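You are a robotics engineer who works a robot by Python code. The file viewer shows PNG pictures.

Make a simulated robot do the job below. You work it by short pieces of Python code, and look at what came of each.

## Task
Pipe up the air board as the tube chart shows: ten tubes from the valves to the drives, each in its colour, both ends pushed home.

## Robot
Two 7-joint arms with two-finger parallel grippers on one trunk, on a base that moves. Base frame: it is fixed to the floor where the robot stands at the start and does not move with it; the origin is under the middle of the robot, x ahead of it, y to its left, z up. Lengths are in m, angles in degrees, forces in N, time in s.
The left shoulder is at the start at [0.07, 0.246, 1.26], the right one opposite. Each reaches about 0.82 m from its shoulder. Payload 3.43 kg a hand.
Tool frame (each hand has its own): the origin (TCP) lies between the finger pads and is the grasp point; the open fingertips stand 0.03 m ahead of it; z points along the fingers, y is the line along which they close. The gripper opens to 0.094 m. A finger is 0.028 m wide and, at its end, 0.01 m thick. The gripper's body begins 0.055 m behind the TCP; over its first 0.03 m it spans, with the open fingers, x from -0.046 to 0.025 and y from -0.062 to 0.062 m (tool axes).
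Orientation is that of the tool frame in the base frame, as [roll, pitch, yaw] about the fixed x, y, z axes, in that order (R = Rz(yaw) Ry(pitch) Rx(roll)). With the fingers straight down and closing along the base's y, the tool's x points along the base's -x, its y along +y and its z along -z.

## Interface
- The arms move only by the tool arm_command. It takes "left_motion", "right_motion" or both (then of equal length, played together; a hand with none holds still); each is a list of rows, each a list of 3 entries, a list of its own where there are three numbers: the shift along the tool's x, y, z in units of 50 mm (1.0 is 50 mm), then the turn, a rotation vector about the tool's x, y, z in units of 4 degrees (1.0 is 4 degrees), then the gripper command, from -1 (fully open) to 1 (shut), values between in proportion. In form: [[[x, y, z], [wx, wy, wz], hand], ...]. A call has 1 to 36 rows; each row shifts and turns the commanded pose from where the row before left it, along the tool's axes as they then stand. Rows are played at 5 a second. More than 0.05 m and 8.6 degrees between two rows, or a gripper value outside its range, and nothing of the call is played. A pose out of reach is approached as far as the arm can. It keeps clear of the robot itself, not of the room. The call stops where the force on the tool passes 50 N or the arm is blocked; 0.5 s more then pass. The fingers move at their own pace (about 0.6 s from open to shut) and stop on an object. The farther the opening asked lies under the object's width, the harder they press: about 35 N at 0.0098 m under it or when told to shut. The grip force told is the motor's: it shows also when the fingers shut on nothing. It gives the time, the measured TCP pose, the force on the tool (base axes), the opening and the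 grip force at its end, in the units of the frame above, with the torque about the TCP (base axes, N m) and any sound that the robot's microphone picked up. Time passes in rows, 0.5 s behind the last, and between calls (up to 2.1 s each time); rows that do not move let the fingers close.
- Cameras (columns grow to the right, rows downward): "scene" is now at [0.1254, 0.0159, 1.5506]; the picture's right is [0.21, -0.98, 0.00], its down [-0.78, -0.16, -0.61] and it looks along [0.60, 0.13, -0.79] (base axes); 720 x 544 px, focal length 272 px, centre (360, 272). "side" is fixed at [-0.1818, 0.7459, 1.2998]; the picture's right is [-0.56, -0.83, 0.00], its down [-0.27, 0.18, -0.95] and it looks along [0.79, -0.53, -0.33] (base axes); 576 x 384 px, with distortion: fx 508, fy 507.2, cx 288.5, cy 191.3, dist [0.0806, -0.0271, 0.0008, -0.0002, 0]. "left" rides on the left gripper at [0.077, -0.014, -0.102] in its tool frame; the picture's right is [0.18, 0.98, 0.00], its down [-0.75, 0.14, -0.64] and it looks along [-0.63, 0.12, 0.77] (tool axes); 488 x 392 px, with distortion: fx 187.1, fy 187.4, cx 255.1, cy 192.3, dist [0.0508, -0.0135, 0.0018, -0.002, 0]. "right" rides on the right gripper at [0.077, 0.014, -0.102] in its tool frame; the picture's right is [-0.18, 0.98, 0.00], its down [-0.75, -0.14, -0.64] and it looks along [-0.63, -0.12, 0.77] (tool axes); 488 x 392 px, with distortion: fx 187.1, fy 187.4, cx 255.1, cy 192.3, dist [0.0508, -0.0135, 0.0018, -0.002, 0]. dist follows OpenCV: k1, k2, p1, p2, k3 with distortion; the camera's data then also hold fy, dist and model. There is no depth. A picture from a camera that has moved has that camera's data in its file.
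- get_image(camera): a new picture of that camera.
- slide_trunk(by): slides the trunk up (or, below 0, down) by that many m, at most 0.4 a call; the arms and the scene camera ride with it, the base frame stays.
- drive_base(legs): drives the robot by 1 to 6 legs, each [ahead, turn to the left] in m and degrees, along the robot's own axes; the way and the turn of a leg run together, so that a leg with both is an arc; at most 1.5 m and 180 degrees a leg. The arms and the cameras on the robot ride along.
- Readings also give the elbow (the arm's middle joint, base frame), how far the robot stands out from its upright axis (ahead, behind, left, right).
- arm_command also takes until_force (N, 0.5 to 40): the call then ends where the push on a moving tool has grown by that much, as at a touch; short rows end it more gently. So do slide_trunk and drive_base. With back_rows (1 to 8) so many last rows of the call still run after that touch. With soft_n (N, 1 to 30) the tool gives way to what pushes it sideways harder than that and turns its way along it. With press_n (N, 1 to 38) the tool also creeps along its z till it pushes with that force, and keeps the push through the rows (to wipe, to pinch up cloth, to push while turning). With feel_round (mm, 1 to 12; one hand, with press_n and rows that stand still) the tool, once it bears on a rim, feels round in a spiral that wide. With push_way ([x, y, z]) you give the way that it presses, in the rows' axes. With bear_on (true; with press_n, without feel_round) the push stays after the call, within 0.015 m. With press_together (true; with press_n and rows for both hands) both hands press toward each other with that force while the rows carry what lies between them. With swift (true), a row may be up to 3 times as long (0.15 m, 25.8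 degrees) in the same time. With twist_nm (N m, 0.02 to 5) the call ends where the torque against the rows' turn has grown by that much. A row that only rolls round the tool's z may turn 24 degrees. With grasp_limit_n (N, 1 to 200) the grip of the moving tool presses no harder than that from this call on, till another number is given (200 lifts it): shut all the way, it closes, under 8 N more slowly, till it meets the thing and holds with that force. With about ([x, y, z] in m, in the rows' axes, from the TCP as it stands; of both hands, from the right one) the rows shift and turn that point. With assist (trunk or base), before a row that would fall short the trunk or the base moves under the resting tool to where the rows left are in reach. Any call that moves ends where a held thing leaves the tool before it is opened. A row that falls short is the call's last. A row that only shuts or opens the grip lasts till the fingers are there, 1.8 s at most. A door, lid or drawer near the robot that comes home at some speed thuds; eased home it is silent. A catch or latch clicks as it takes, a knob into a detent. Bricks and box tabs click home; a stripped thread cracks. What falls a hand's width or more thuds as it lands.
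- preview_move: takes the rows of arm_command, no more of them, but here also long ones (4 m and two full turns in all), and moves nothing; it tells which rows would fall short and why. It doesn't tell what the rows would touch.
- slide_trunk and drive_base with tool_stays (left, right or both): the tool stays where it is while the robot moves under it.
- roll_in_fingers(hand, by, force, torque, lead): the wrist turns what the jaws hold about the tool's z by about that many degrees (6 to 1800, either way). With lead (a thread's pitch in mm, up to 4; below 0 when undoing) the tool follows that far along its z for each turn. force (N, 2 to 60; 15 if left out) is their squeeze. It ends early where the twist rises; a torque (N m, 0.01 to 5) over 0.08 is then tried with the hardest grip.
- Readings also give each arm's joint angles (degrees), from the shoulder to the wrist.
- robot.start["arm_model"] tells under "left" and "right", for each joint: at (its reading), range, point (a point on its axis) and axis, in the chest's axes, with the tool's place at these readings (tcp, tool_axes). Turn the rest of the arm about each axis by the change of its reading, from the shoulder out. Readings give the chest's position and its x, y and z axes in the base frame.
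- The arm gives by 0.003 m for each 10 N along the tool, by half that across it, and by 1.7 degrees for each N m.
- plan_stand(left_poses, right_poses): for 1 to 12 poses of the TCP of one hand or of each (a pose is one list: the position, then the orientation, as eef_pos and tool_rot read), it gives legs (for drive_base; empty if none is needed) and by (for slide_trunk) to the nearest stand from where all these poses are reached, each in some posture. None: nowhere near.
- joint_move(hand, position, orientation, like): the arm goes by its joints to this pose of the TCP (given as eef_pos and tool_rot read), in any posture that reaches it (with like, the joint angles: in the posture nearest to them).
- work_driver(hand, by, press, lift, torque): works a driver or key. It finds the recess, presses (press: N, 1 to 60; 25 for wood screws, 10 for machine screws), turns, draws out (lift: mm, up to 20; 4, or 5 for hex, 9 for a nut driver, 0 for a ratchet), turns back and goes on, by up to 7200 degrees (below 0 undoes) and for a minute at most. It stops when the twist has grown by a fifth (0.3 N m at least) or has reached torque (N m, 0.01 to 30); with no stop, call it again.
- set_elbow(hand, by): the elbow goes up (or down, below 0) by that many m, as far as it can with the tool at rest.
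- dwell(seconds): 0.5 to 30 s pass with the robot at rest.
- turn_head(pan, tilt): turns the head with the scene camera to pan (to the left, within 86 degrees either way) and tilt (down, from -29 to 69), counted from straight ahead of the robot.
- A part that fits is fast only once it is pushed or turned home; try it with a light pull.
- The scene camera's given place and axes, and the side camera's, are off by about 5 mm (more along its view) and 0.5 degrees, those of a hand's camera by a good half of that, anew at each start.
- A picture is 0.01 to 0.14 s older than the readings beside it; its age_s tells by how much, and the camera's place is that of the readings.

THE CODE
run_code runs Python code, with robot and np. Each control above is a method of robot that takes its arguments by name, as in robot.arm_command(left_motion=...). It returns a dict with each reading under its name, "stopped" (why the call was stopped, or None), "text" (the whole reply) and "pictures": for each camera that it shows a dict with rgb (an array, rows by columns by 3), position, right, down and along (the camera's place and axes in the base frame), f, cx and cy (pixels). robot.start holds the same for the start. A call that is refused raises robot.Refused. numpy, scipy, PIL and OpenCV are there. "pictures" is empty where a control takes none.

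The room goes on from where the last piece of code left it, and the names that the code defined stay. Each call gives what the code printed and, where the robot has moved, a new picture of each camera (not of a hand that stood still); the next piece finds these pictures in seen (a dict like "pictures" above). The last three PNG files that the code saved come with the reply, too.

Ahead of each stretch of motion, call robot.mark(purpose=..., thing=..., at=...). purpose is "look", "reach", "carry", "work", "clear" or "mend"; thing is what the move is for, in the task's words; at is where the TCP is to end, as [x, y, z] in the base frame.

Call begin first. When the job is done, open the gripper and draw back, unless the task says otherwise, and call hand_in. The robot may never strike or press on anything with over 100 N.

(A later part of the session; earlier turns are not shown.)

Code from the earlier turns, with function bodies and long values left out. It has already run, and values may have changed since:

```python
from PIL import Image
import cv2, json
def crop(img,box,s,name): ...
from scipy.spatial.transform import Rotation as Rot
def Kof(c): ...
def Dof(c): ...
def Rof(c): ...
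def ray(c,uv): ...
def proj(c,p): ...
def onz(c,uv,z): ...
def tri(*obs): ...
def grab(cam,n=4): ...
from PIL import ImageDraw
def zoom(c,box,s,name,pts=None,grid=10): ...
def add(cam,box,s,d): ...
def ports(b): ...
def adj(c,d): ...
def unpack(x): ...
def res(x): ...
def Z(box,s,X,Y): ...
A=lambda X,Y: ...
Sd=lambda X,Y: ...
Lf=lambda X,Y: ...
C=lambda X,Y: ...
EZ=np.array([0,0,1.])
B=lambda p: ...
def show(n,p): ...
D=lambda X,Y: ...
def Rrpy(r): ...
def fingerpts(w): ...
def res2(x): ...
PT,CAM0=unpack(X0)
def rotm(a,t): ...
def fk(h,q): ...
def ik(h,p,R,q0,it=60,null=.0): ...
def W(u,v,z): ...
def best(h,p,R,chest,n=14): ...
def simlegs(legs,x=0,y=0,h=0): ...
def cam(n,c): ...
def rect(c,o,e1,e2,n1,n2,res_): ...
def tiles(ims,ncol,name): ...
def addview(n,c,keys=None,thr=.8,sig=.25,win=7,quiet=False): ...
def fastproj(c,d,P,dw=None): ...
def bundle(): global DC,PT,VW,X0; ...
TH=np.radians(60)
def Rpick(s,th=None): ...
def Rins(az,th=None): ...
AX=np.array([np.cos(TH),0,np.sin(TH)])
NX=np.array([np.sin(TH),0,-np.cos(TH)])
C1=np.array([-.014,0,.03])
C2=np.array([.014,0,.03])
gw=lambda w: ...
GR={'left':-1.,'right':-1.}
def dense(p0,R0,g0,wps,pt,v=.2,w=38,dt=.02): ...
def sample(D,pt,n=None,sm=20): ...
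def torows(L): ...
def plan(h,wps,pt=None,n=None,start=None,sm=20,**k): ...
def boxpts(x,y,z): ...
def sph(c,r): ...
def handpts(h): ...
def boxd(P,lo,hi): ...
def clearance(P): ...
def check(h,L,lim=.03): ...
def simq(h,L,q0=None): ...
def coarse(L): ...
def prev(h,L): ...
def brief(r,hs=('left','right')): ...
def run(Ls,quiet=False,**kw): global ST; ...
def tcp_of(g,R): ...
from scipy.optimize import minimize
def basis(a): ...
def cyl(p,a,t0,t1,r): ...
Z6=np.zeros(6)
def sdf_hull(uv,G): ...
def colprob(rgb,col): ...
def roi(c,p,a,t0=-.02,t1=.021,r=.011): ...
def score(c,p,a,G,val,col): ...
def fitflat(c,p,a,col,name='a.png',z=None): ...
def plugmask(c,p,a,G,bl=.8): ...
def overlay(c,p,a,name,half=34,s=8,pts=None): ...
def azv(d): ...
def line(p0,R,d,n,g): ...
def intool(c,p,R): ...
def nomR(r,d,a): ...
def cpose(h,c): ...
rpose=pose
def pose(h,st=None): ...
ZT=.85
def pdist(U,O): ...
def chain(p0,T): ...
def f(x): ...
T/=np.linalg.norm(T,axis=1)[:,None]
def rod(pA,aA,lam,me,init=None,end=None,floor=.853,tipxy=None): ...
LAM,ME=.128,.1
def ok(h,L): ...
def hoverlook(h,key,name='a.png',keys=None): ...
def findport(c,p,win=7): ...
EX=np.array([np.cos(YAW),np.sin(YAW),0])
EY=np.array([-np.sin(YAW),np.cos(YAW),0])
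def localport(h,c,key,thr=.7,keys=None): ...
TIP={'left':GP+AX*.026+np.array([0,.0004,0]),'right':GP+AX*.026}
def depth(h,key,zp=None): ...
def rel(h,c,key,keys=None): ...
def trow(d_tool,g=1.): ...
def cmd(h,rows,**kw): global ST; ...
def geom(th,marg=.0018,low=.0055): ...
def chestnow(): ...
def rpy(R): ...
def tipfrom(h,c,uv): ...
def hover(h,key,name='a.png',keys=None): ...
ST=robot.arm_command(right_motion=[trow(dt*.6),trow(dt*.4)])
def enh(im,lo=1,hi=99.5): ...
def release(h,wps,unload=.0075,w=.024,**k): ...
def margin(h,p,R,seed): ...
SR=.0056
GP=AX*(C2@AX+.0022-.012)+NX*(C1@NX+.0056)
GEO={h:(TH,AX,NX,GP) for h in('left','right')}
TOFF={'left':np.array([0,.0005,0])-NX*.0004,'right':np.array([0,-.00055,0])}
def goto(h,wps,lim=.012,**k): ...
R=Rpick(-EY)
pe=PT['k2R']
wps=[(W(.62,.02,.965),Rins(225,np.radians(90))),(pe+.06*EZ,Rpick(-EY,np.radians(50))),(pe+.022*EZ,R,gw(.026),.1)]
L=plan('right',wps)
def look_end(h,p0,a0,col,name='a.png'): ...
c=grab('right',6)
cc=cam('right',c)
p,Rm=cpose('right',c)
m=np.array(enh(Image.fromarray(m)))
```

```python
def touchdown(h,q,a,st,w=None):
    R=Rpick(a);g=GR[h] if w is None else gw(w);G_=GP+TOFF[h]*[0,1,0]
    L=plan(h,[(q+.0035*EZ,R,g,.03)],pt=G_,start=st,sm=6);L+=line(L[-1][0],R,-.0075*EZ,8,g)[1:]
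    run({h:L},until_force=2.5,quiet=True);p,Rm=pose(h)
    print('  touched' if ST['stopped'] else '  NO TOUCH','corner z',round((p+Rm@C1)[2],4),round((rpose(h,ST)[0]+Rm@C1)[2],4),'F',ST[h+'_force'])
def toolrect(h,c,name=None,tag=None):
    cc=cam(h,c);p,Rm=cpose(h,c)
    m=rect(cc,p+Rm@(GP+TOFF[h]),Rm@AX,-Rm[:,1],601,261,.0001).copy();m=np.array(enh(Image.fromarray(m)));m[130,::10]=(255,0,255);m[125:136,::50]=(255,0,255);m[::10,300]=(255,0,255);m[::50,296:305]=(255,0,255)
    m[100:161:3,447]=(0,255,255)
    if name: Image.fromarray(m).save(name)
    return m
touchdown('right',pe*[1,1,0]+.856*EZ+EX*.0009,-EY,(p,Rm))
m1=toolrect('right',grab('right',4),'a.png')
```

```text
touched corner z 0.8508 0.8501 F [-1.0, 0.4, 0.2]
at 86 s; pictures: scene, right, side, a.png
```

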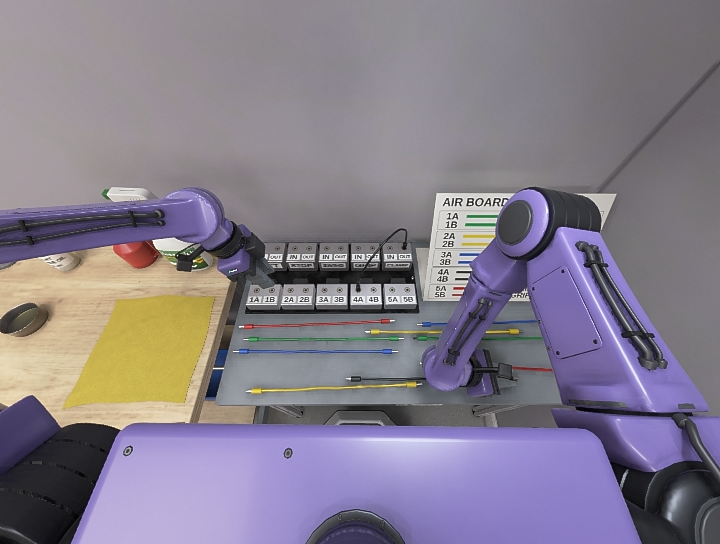

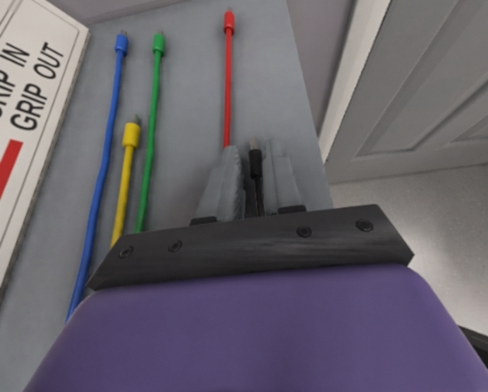

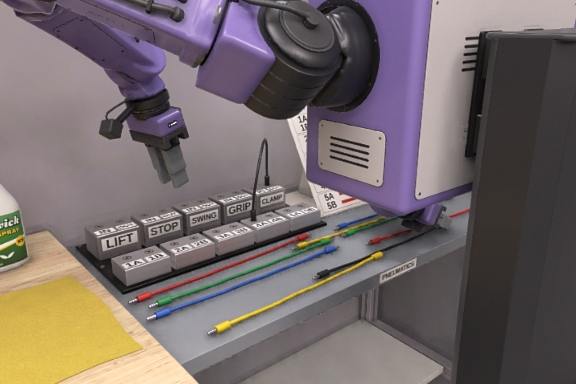

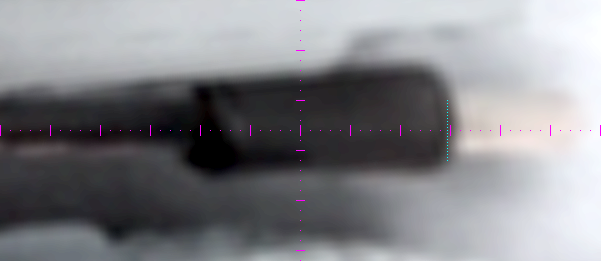

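```python
def close(h,d=np.zeros(3)):
    rows=([trow(d,GR[h])] if np.linalg.norm(d)>0 else [])+[trow(np.zeros(3),1.)]*2
    cmd(h,rows);return .009<ST[h+'_gripper_width']<.013
print(close('right'));m1=toolrect('right',grab('right',4),'a.png')
def incl(az,ph): return azv(az)*np.cos(np.radians(ph))-EZ*np.sin(np.radians(ph))
for ph in(45,50,55,60):
    C_,T_=rod(W(.55,.3,.882),incl(90,ph),LAM,ME,T);print(ph,(.3-(C_[-1]+T_[-1]*-.026)@EY).round(3),np.degrees(np.arcsin(T_[-1,2])).round(1))
def prev2(Ls):
    n=max(len(L) for L in Ls.values());M={h:L+[L[-1]]*(n-len(L)) for h,L in Ls.items()}
    return robot.preview_move(**{h+'_motion':torows(coarse(L)) for h,L in M.items()})['text']
p,Rm=pose('right');g=p+Rm@GP
for ph in(50,60):
    Lr=plan('right',[(g+.012*EZ+.01*EY,Rm,1.,.08),(W(.503,-.10,.882),Rpick(incl(269,ph*.5))),(W(.505,-.015,.884),Rpick(incl(268,ph)))],v=.12)
    Ll=plan('left',[(W(.55,.36,.96),Rpick(EY,np.radians(30)),gw(.022),.1),(W(.515,.335,.878),Rpick(EY),None,.06),(W(.515,.335,.856),Rpick(EY))])
    print(ph,len(Lr),len(Ll),check('right',Lr),check('left',Ll),prev2({'right':Lr,'left':Ll}))
```

```text
| right joints allow a turn about the tool's z of: [130.0, -250.0]
right t 86.9 tcp [ 0.4998 -0.1696  0.8795] F [-0.3, -1.3, 0.2] w 0.0107 35.4 q [100.4, -0.2, 13.5, 123.1, -69.3, -88.0, 49.5] chest z 1.2625
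True
45 0.352 -0.4
50 0.348 -0.8
55 0.345 -2.8
60 0.341 -5.3
50 12 20 {'table': (0.02, 0)} {'table': (0.018, 19)} every row is in reach
60 12 20 {'table': (0.02, 0)} {'table': (0.018, 19)} every row is in reach
at 87 s; pictures: scene, right, side, a.png
```

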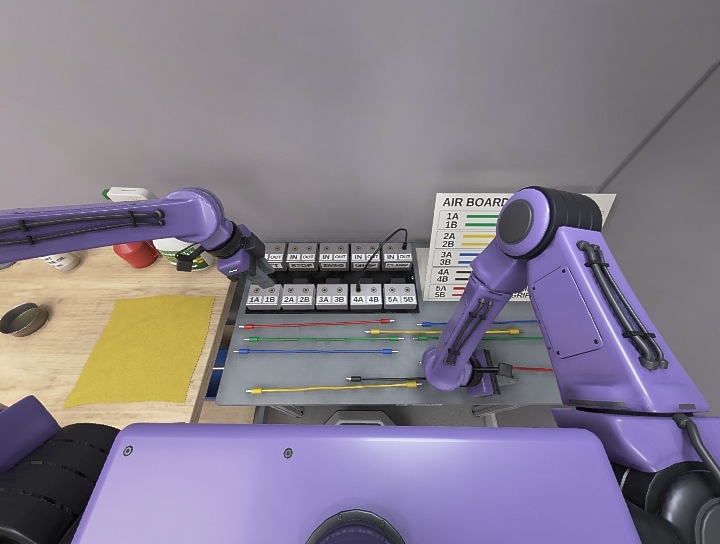

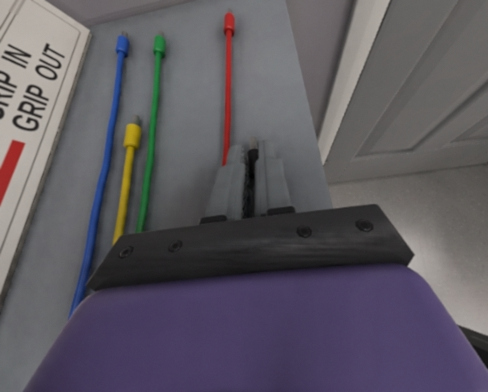

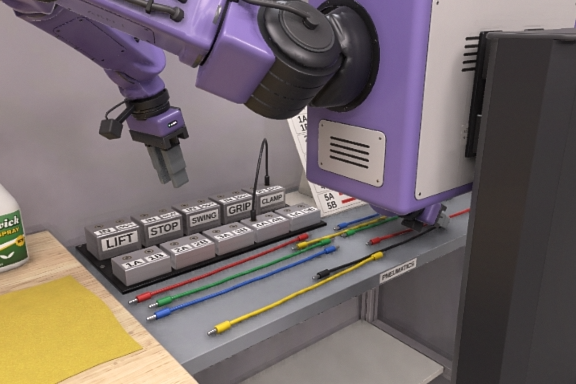

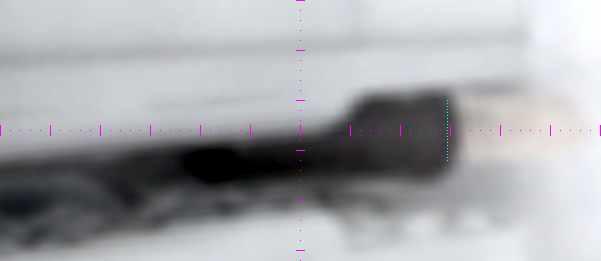

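```python
TIP['right']=GP+AX*.0267+TOFF['right']+np.array([0,.0002,0]);ph=52
Lr=plan('right',[(g+.012*EZ+.01*EY,Rm,1.,.08),(W(.503,-.10,.882),Rpick(incl(269,ph*.5))),(W(.505,-.015,.884),Rpick(incl(268,ph)))],v=.10)
Ll=plan('left',[(W(.54,.36,.95),Rpick(EY,np.radians(30)),gw(.022),.1)])
t=prev2({'right':Lr,'left':Ll});print(t,len(Lr),len(Ll))
robot.mark(purpose='carry',thing='second black tube, slide it into reach of the left hand',at=Lr[-1][0].round(3).tolist())
if t.startswith('every'): run({'right':Lr,'left':Ll})
zoom(grab('side',3),(190,200,420,345),6,'a.png')
```

```text
every row is in reach 13 12
  | left joints allow a turn about the tool's z of: [250.0, -100.0]
  | right joints allow a turn about the tool's z of: [130.0, -210.0]
right t 89.8 tcp [ 0.5049 -0.0181  0.9173] F [-0.3, 0.5, -0.1] w 0.0107 35.3 q [115.8, 30.6, 30.1, 141.9, -94.6, -61.2, 34.6] chest z 1.2621
left t 89.8 tcp [0.5406 0.3507 0.9832] F [-0.3, -0.4, 0.2] w 0.022 0.1 q [131.6, 6.6, 35.4, 135.4, -55.6, -70.0, 27.6] chest z 1.2621
  err mm [-0.4022 -1.6467  1.875 ] deg [ 0.31 -0.02  0.17]
  err mm [-0.2532 -0.7226  3.3804] deg [ 0.15 -0.13  0.04]
at 90 s; pictures: scene, right, left, side, a.png
```

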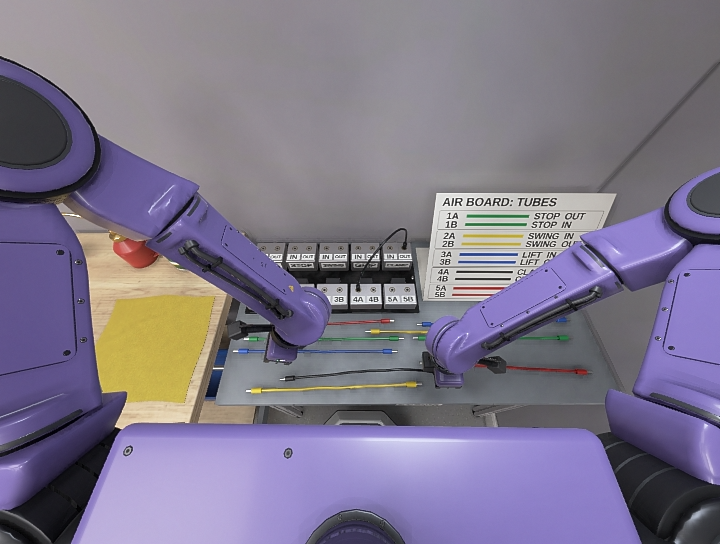

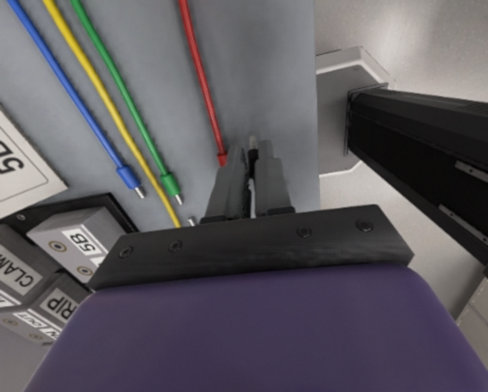

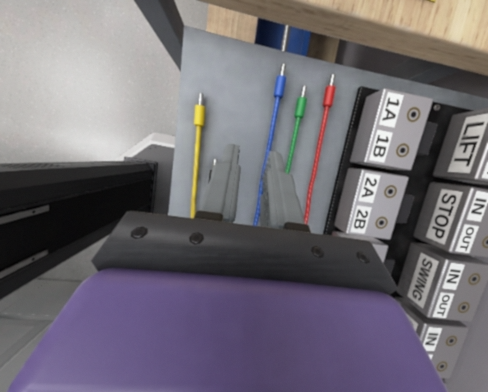

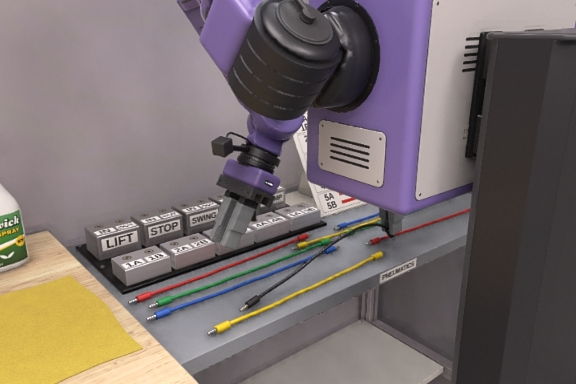

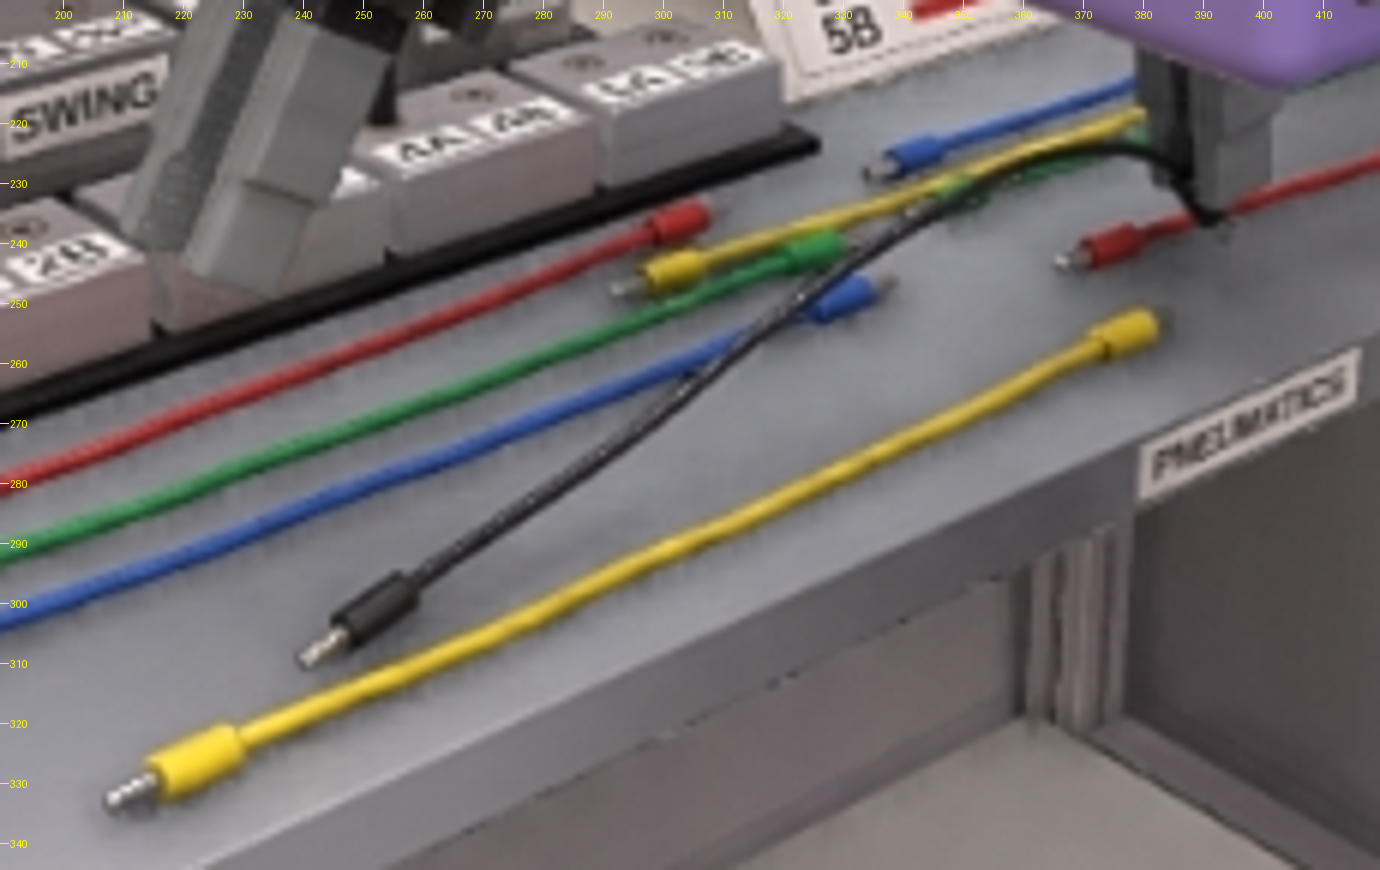

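```python
def restz(ph):  # height of the sleeve's reference point when the plug rests tipped by ph
    return ZT+.0004+max(.012*np.sin(ph)+SR*np.cos(ph),.026*np.sin(ph)+.00275*np.cos(ph)) if ph>0 else ZT+.0004+SR
def fit3(cams,p,az,ph,col,rest=True,name='a.png'):
    x=np.r_[B(p)[:2]*1e3,az,ph,p[2]*1e3]
    mk=lambda x:(W(x[0]*1e-3,x[1]*1e-3,restz(np.radians(x[3])) if rest else x[4]*1e-3),incl(x[2],x[3]))
    for it in range(2):
        P_,a_=mk(x);D=[]
        for c in cams:
            G=roi(c,P_,a_,t0=-.03,t1=.03 if col=='k' else .021,r=.011);D.append((c,G,colprob(c['rgb'],col)[G[:,1].astype(int),G[:,0].astype(int)]))
        f=lambda x:sum(score(c,*mk(x),G,v,col) for c,G,v in D)+(1e-3*(x[4]-p[2]*1e3)**2 if rest else 0)
        s=minimize(f,x,method='Nelder-Mead',options=dict(initial_simplex=x+np.r_[np.zeros((1,5)),np.diag([2,2,4,4,2.])],xatol=.03,fatol=1e-5,maxiter=1500));x=s.x
    P_,a_=mk(x);print('fit3',B(P_),'az',x[2].round(1),'pitch',x[3].round(1),'misfit',round(s.fun/len(cams),3))
    if name: tiles([np.array(overlay(c,P_,a_,None,half=20,s=10)) for c in cams],len(cams),name)
    return P_,a_
SC=cam('scene',grab('scene',5));SD=cam('side',grab('side',5));LC=cam('left',grab('left',3))
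g0=onz(SD,Z((190,200),6,374,610),.858);print(B(g0))
q,a=fit3([SD,SC],g0,93,8,'k')
q1,a1=fit3([SD,SC],PT['y1L'],90,0,'y',name='b.png');print(B(PT['y1L']))
overlay(LC,q,a,'c.png')
```

```text
[0.5021 0.3348 0.858 ]
fit3 [0.5009 0.3322 0.8582] az 93.4 pitch 11.1 misfit 0.374
fit3 [0.4744 0.4068 0.8562] az 91.0 pitch 0.8 misfit 0.087
[0.4741 0.4104 0.8565]
at 90 s; pictures: a.png, b.png, c.png
```

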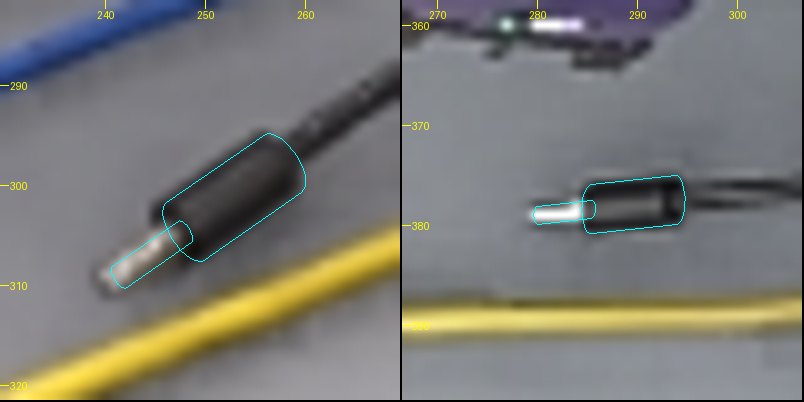

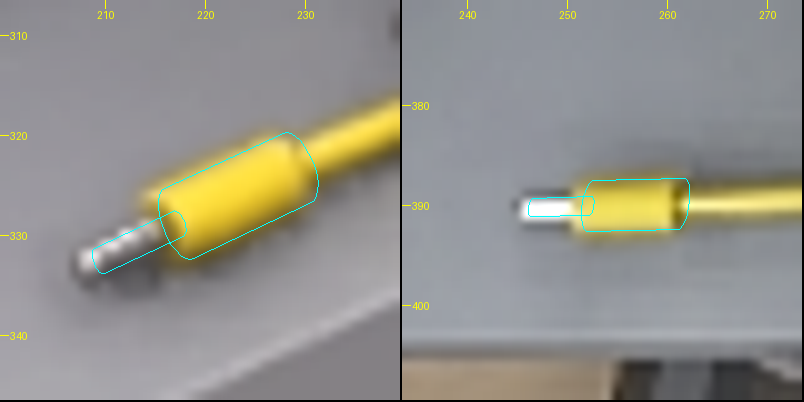

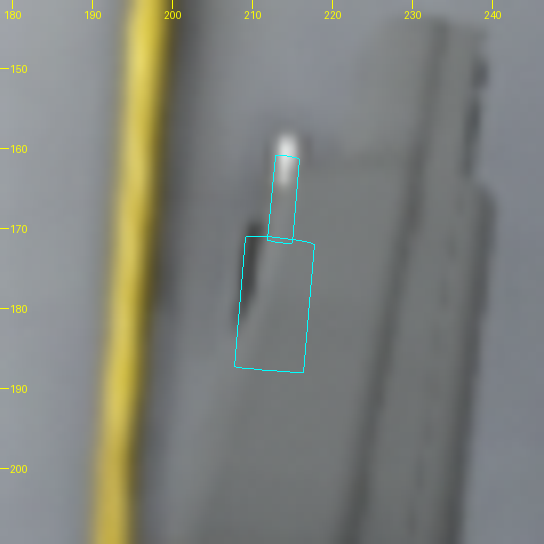

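```python
p,Rm=pose('right');g=p+Rm@GP
Lr=plan('right',[(g-.008*EY-.003*EZ,Rpick(incl(268,50)),1.,.02)])
pe=W(.501,.334,.856);R=Rpick(azv(92))
Ll=plan('left',[(pe+.02*EZ,R,gw(.020),.1)])
t=prev2({'right':Lr,'left':Ll});print(t,len(Lr),len(Ll))
robot.mark(purpose='reach',thing='second black tube, left end',at=tcp_of(pe,R))
if t.startswith('every'): run({'right':Lr,'left':Ll})
SD=cam('side',grab('side',5));q,a,st=look_end('left',pe,azv(92),'k',name=None);LC=cam('left',grab('left',3))
q3,a3=fit3([SD,LC],q,92,4,'k')
```

```text
every row is in reach 6 9
  | left joints allow a turn about the tool's z of: [270.0, 0.0]
  | right joints allow a turn about the tool's z of: [130.0, -210.0]
right t 91.9 tcp [ 0.5048 -0.0241  0.9157] F [0.6, 0.6, 0.3] w 0.0107 34.8 q [115.8, 28.8, 29.8, 141.3, -93.2, -62.6, 35.7] chest z 1.2608
left t 91.9 tcp [0.501  0.3111 0.8954] F [1.0, -0.7, -0.7] w 0.0209 0.0 q [100.6, -21.2, 33.2, 106.1, -33.5, -100.7, 49.3] chest z 1.2608
  err mm [ 0.2255  1.9743 -0.2352] deg [-0.28  0.    0.04]
  err mm [-0.1308 -1.7528 -0.8824] deg [ 0.01  0.05 -0.03]
fit [0.4987 0.3269 0.856 ] az 96.7 misfit 0.313
  along -5.3 lat -2.3 n -19.1 yaw -4.7
fit3 [0.4982 0.3268 0.856 ] az 94.6 pitch -1.2 misfit 0.458
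at 92 s; pictures: scene, right, left, side, a.png
```

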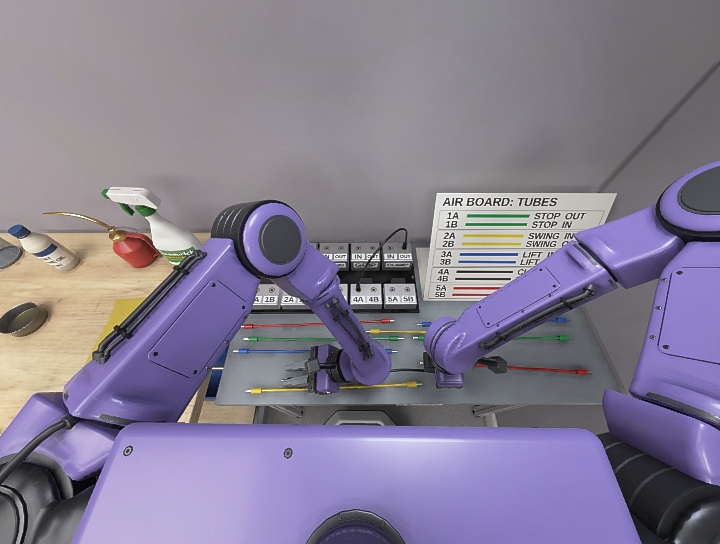

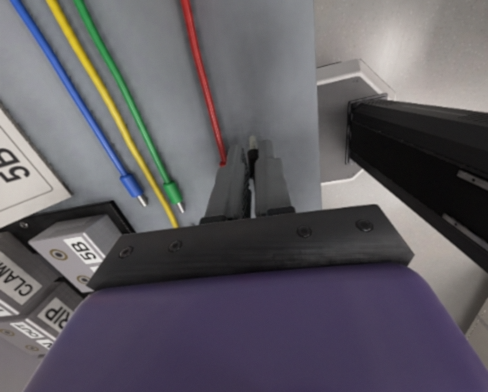

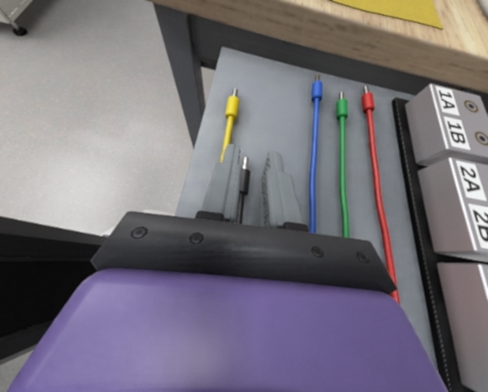

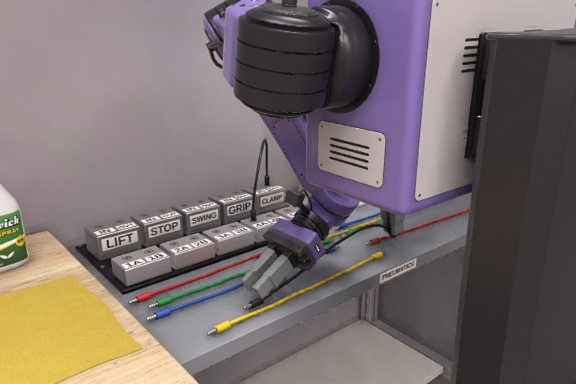

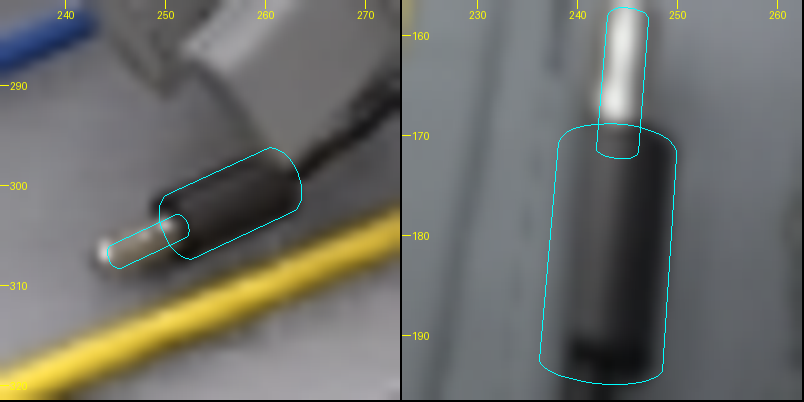

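```python
def topview(c,o,z=.853,nv=501,nu=301,res_=.0003,name='a.png',marks=None):
    o=np.array([o[0],o[1],z]);m=np.array(enh(Image.fromarray(rect(c,o,-EY,-EX,nv,nu,res_)),.2,99.8));im=Image.fromarray(m);d=ImageDraw.Draw(im);b=B(o)
    for v in np.arange(-.6,.6,.01):
        X=(nv-1)/2-(v-b[1])/res_
        if 0<X<nv: d.line([X,0,X,6],fill=(255,255,0));(round(v*100)%2==0) and d.text((X-10,7),f'{v:.2f}',fill=(255,255,0))
    for u in np.arange(.4,.95,.01):
        Y=(nu-1)/2-(u-b[0])/res_
        if 0<Y<nu: d.line([0,Y,6,Y],fill=(255,255,0));d.text((8,Y-5),f'{u:.2f}',fill=(255,255,0))
    for poly in marks or []:
        P_=[((nv-1)/2-(B(x)[1]-b[1])/res_,(nu-1)/2-(B(x)[0]-b[0])/res_) for x in poly];d.line(P_+P_[:1],fill=(255,0,255))
    if name: im.save(name)
    return im
def foot(q,a,w):
    e=np.cross(EZ,a);return [[q+a*t+e*s*y for t,y in[(-.016,w/2),(.001,w/2),(.001,w/2+.01),(-.016,w/2+.01)]] for s in(1,-1)]
SC=cam('scene',grab('scene',4))
a_=azv(94)
topview(LC,q,marks=foot(q,a_,.017),name='a.png');topview(SD,q,marks=foot(q,a_,.017),name='b.png')
```

```text
at 92 s; pictures: a.png, b.png
```

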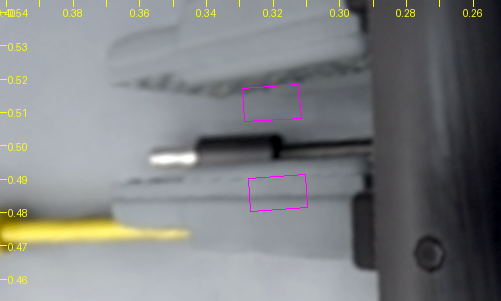

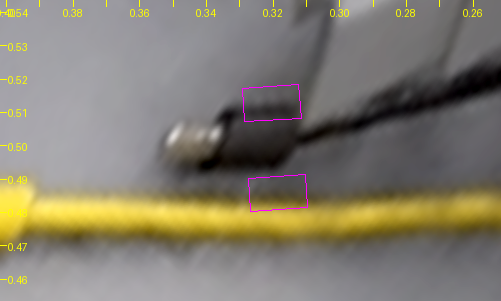

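```python
def touchdown(h,q,a,st,w=None):
    R=Rpick(a);g=GR[h] if w is None else gw(w);G_=GP+TOFF[h]*[0,1,0];g0=GR[h];GR[h]=g
    L=plan(h,[(q+.0035*EZ,R,g,.03)],pt=G_,start=st,sm=6);L+=line(L[-1][0],R,-.0075*EZ,8,g)[1:];GR[h]=g0
    run({h:L},until_force=2.5,quiet=True);p,Rm=pose(h)
    print('  touched' if ST['stopped'] else '  NO TOUCH','corner z',round((p+Rm@C1)[2],4),round((rpose(h,ST)[0]+Rm@C1)[2],4),'F',ST[h+'_force'],'q',ST[h+'_joint angles'],[l for l in ST['text'].split('\n') if 'reach' in l])
touchdown('left',q+EX*.0007,azv(94),st,w=.017)
m1=toolrect('left',grab('left',4),'a.png')
```

```text
touched corner z 0.8509 0.8503 F [-0.1, -0.1, 0.1] q [89.8, -12.2, 37.4, 101.8, -36.9, -113.8, 59.2] []
at 94 s; pictures: scene, left, side, a.png
```

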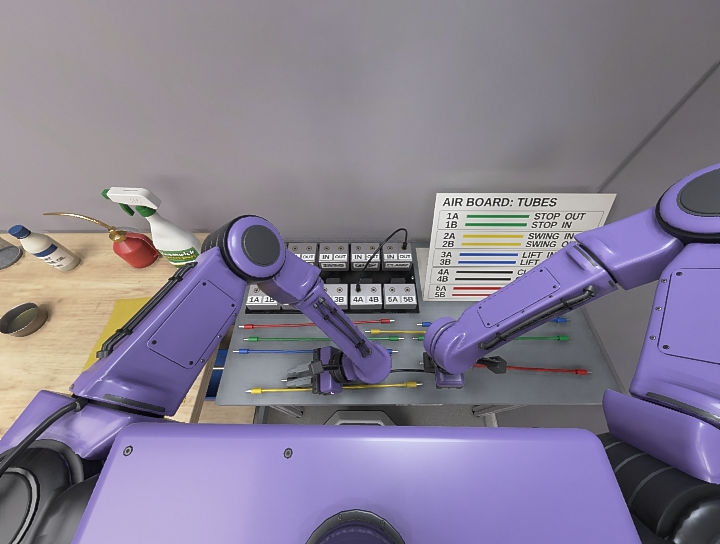

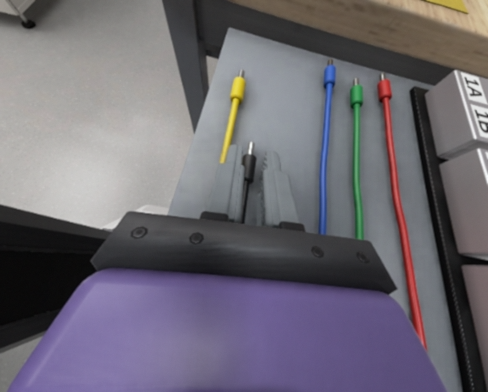

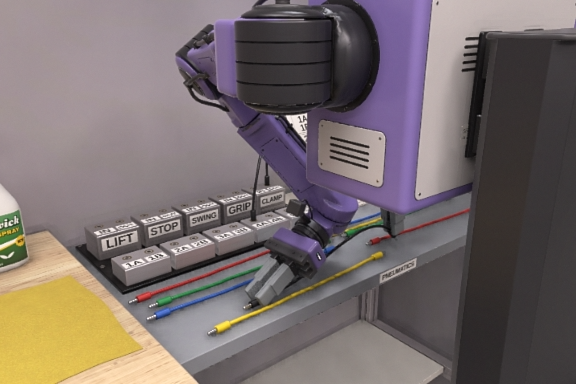

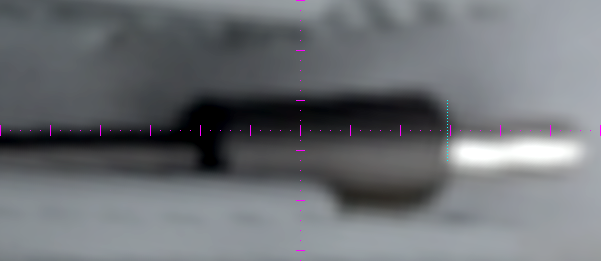

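```python
print(close('left'));m1=toolrect('left',grab('left',4),'a.png')
def plan2(W_,v=.18,w=38,dt=.02,sm=20,starts=None):
    hs=list(W_);S={h:(starts or {}).get(h) or pose(h) for h in hs}
    cur={h:(S[h][0]+S[h][1]@GP,Rot.from_matrix(S[h][1]),GR[h]) for h in hs};D={h:[np.r_[cur[h][0],cur[h][1].as_quat(),cur[h][2]]] for h in hs}
    for i in range(len(W_[hs[0]])):
        T_=dt;nx={}
        for h in hs:
            wp=W_[h][i];pa,ra,ga=cur[h]
            if wp is None: nx[h]=cur[h];continue
            nx[h]=(np.array(wp[0],float),Rot.from_matrix(wp[1]),ga if len(wp)<3 or wp[2] is None else wp[2]);vv=wp[3] if len(wp)>3 else v
            T_=max(T_,np.linalg.norm(nx[h][0]-pa)/vv,np.linalg.norm(nx[h][0]-nx[h][1].apply(GP)-pa+ra.apply(GP))/vv,np.degrees((ra.inv()*nx[h][1]).magnitude())/w)
        n=int(np.ceil(T_/dt))
        for h in hs:
            pa,ra,ga=cur[h];pb,rb,gb=nx[h];rv=(ra.inv()*rb).as_rotvec()
            for j in range(1,n+1):
                q_=(ra*Rot.from_rotvec(rv*j/n)).as_quat();q_*=np.sign(q_@D[h][-1][3:7]);D[h].append(np.r_[pa+(pb-pa)*j/n,q_,ga+(gb-ga)*j/n])
            cur[h]=nx[h]
    return {h:sample(np.array(D[h]),GP,None,sm) for h in hs}
from scipy.spatial.distance import cdist
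def audit(Ls):
    o={h:check(h,L,.025) for h,L in Ls.items()};print('rows',len(list(Ls.values())[0])-1,o)
    if len(Ls)==2:
        gap=[];span=[]
        for a,b in zip(Ls['left'],Ls['right']):
            fp=np.r_[fingerpts(.012)]
            gap.append(cdist(a[0]+np.r_[handpts('left'),fp]@a[1].T,b[0]+np.r_[handpts('right'),fp]@b[1].T).min());span.append(np.linalg.norm(a[0]+a[1]@GP-b[0]-b[1]@GP))
        print(' hand gap',round(min(gap),3),int(np.argmin(gap)),'span',np.round(span[::3],2))
    t=prev2(Ls);print(' ',t);return t=='every row is in reach'
pd_,pv=PT['CLAMP IN'],PT['4B']
pl,Rl=pose('left');pr,Rr=pose('right');gl=pl+Rl@GP;gr=pr+Rr@GP
HV=.026+.007
Ls=plan2({'left':[(gl+.025*EZ-.008*EY,Rl,1.,.08),(W(.60,.29,.96),Rins(95,np.radians(85))),(W(.72,.26,1.025),Rins(110)),(W(.855,.125,1.01),Rins(118)),(pd_+EZ*.052,Rins(118),1.,.1),(pd_+EZ*HV,Rins(118),1.,.05)],
 'right':[(gr+.015*EZ+.008*EY,Rr),(W(.58,.02,.95),Rins(255,np.radians(80))),(W(.63,.04,1.0),Rins(230)),(W(.655,.06,1.01),Rins(215)),(W(.665,.07,.995),Rins(212)),None]})
okk=audit(Ls)
```

```text
| left joints allow a turn about the tool's z of: [270.0, -120.0]
left t 95.2 tcp [0.5008 0.3049 0.8797] F [0.5, -0.1, -0.8] w 0.0108 35.4 q [90.1, -12.2, 37.5, 102.0, -36.8, -113.8, 59.2] chest z 1.2612
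True
rows 28 {'left': {'table': (0.02, 0), 'wall': (0.019, 28)}, 'right': {}}
 hand gap 0.038 3 span [0.35 0.33 0.31 0.29 0.27 0.24 0.21 0.21 0.2  0.2 ]
  every row is in reach
at 95 s; pictures: scene, left, side, a.png
```

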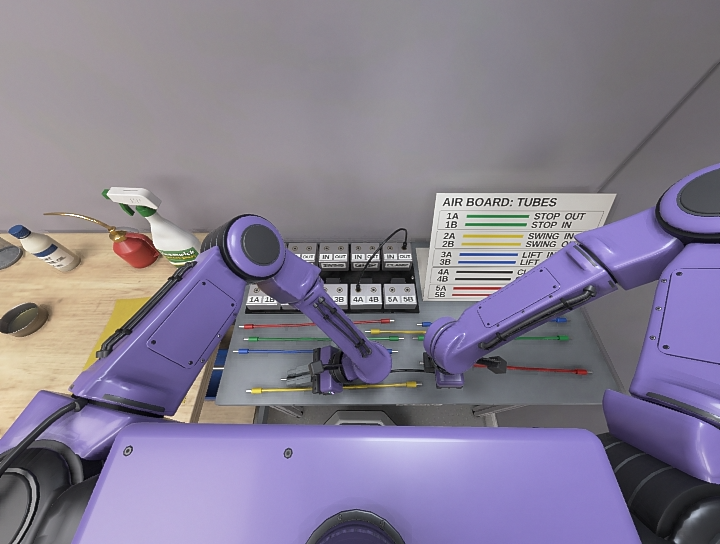

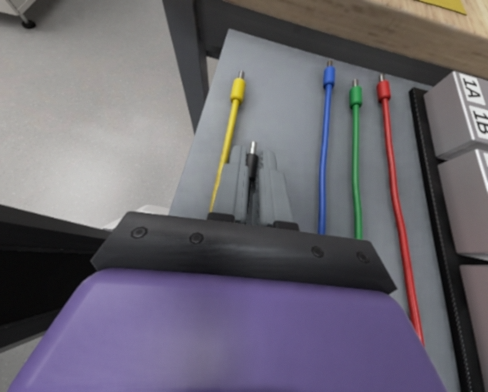

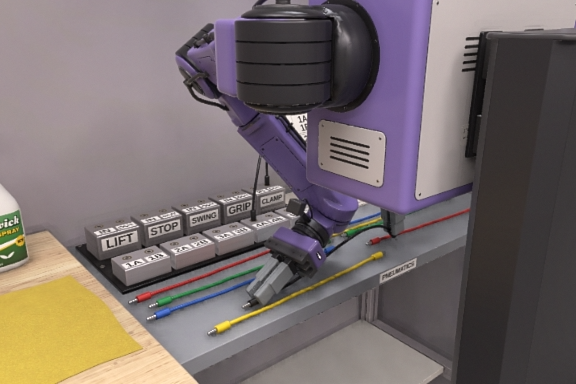

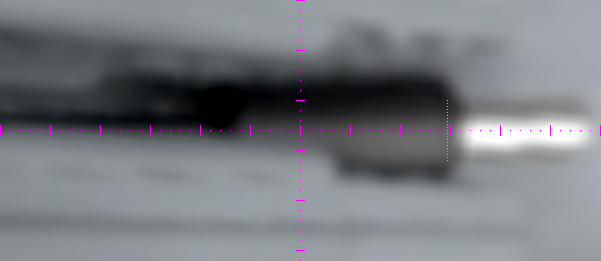

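```python
TIP['left']=GP+AX*.0269+TOFF['left']
robot.mark(purpose='carry',thing='second black tube to CLAMP IN and valve 4B',at=tcp_of(pd_+.012*EZ,Rins(118)))
run(Ls)
def hover(h,key,name='a.png',keys=None):
    th,A_,N_,G_=GEO[h];c=grab(h,4);cc=cam(h,c);p,Rm=cpose(h,c);d=rel(h,c,key,keys);t=p+Rm@TIP[h];pq=t+d
    ring=np.array([pq+.0086*(np.cos(a)*EX+np.sin(a)*EY) for a in np.linspace(0,6.283,9)[:-1]]+[pq])
    u=proj(cc,t);box=(int(u[0])-24,int(u[1])-20,int(u[0])+24,int(u[1])+26)
    im=enh(zoom(cc,box,11,None,grid=0));dr=ImageDraw.Draw(im)
    for x in (proj(cc,ring)+.5-box[:2])*11: dr.line([x[0]-3,x[1],x[0]+3,x[1]],fill=(255,0,255));dr.line([x[0],x[1]-3,x[0],x[1]+3],fill=(255,0,255))
    for t0,t1,r in[(-.0355,-.014,SR),(-.014,0,.0028)]:
        H=cv2.convexHull(fastproj(cc,Z6,cyl(t,Rm@A_,t0,t1,r)).astype(np.float32))[:,0];H=(H+.5-box[:2])*11;dr.line([tuple(x) for x in np.r_[H,H[:1]]],fill=(0,255,255))
    if name: im.save(name)
    return c,d,Rm
c,d,Rm=hover('left','CLAMP IN')
zoom(grab('side',2),(190,80,340,240),5,'b.png',grid=0)
```

```text
| left joints allow a turn about the tool's z of: [180.0, -230.0]
  | right joints allow a turn about the tool's z of: [90.0, -320.0]
left t 101.1 tcp [0.8467 0.0952 0.9661] F [-0.2, -0.1, 0.2] w 0.0108 35.1 q [83.6, 11.1, 76.5, 67.5, -73.8, -51.3, 8.2] chest z 1.2615
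right t 101.1 tcp [0.6476 0.0592 1.0211] F [-0.1, 0.1, 0.5] w 0.0107 35.0 q [120.2, 46.0, 45.2, 138.3, -110.8, -53.5, 86.3] chest z 1.2615
  err mm [-0.1337  1.062  -0.0738] deg [-0.19  0.16  0.24]
  err mm [2.0829 0.2221 2.8699] deg [-0.11  0.2  -0.06]
  ports used ['5B', 'GRIP IN', 'GRIP OUT'] shift [ 0.6816 -1.0227 -0.3828] res 0.6
  port minus tip (u,v,z) mm [-0.01 -1.82 -6.22]  lateral -0.84  toward camera -1.61
at 104 s; pictures: scene, right, left, side, a.png, b.png
```

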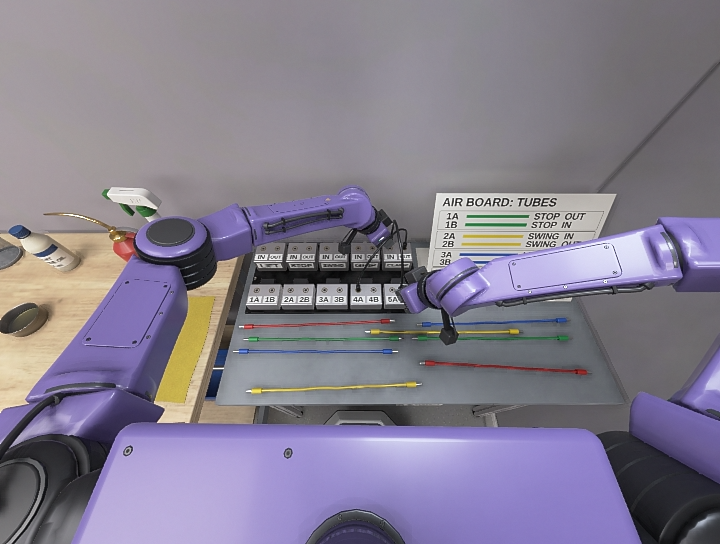

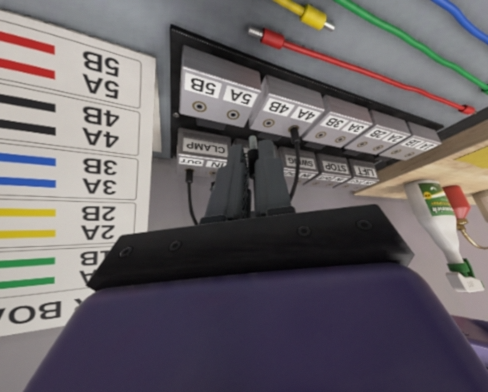

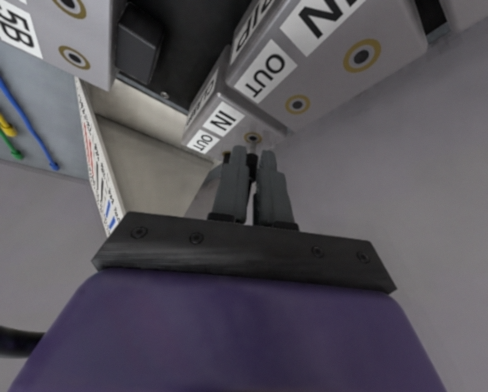

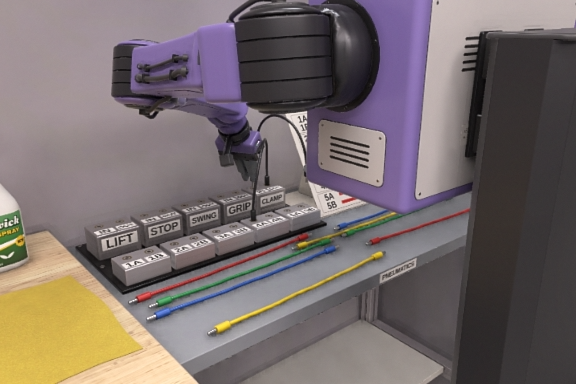

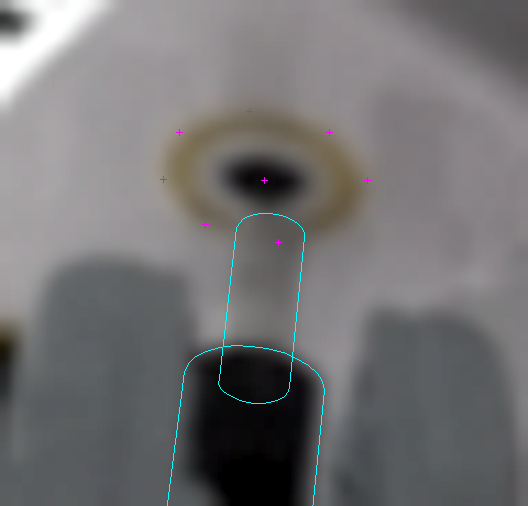

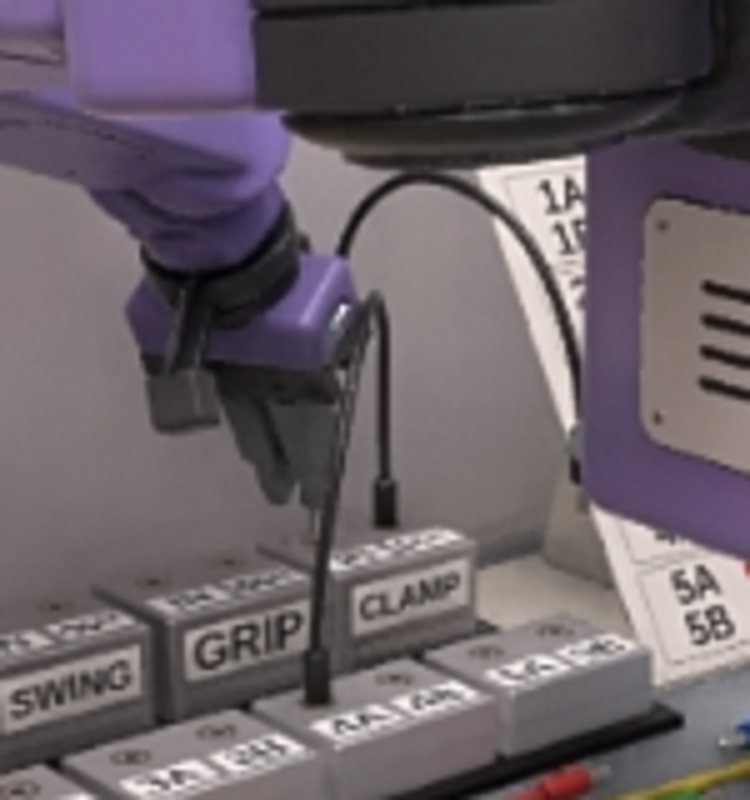

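```python
def relq(h,key,keys=None):
    c=grab(h,3);import io,contextlib
    with contextlib.redirect_stdout(io.StringIO()) as f: d=rel(h,c,key,keys)
    s=f.getvalue().split('\n');print(s[0].split('shift')[0].strip(),'res',s[0].split('res')[-1],s[1]);return d,cpose(h,c)[1]
def quiet(h,rows,**kw):
    global ST
    ST=robot.arm_command(**{h+'_motion':rows},**kw);GR[h]=rows[-1][2]
    heard=[l for l in ST['text'].split('\n') if 'heard' in l or 'reach' in l]
    print('  ',h,'stop' if ST['stopped'] else 'done','F',ST[h+'_force'],heard);return ST
SNAP={}
def insert(h,key,d,Rm,thing,keys=None):
    A_=GEO[h][1];p,_=pose(h);robot.mark(purpose='work',thing=thing,at=(p+d-.014*EZ).round(4).tolist())
    if np.linalg.norm(d[:2])>.0007 and d[2]<-.004:
        quiet(h,[trow(Rm.T@(d+.003*EZ))]);d,Rm=relq(h,key,keys)
    for k in range(3):
        dn=-d[2]+.009;n=int(np.ceil(dn/.0016))
        rows=[trow(Rm.T@(d*[1,1,0]))]+[trow(Rm.T@(-EZ*dn/n))]*n
        quiet(h,rows,until_force=6);d,Rm=relq(h,key,keys)
        if d[2]>.003: break
        return False
    quiet(h,[trow(np.zeros(3))]*6,press_n=18,push_way=A_.tolist());SNAP[key]='snap' in ST['text'];d,Rm=relq(h,key,keys)
    return SNAP[key]
print(insert('left','CLAMP IN',d,Rm,'second black tube into CLAMP IN'))
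c,d,Rm=hover('left','CLAMP IN')
```

```text
left done F [0.1, -0.7, 0.3] []
ports used ['5B', 'GRIP IN', 'GRIP OUT'] res  0.7   port minus tip (u,v,z) mm [ 0.55  0.56 -2.48]  lateral 0.77  toward camera 0.24
   left done F [0.6, 2.0, 3.3] []
ports used ['5B', 'GRIP IN', 'GRIP OUT'] res  0.9   port minus tip (u,v,z) mm [ 0.32 -0.64  6.58]  lateral -0.05  toward camera -0.71
   left done F [-1.3, 2.9, 13.9] ['heard: snap']
ports used ['5B', 'GRIP IN', 'GRIP OUT'] res  0.6   port minus tip (u,v,z) mm [-0.03 -0.21 13.42]  lateral -0.15  toward camera -0.17
True
  ports used ['5B', 'GRIP IN', 'GRIP OUT'] shift [-0.9132 -0.676   0.0105] res 0.6
  port minus tip (u,v,z) mm [-0.03 -0.22 13.42]  lateral -0.15  toward camera -0.18
at 112 s; pictures: scene, left, side, a.png
```

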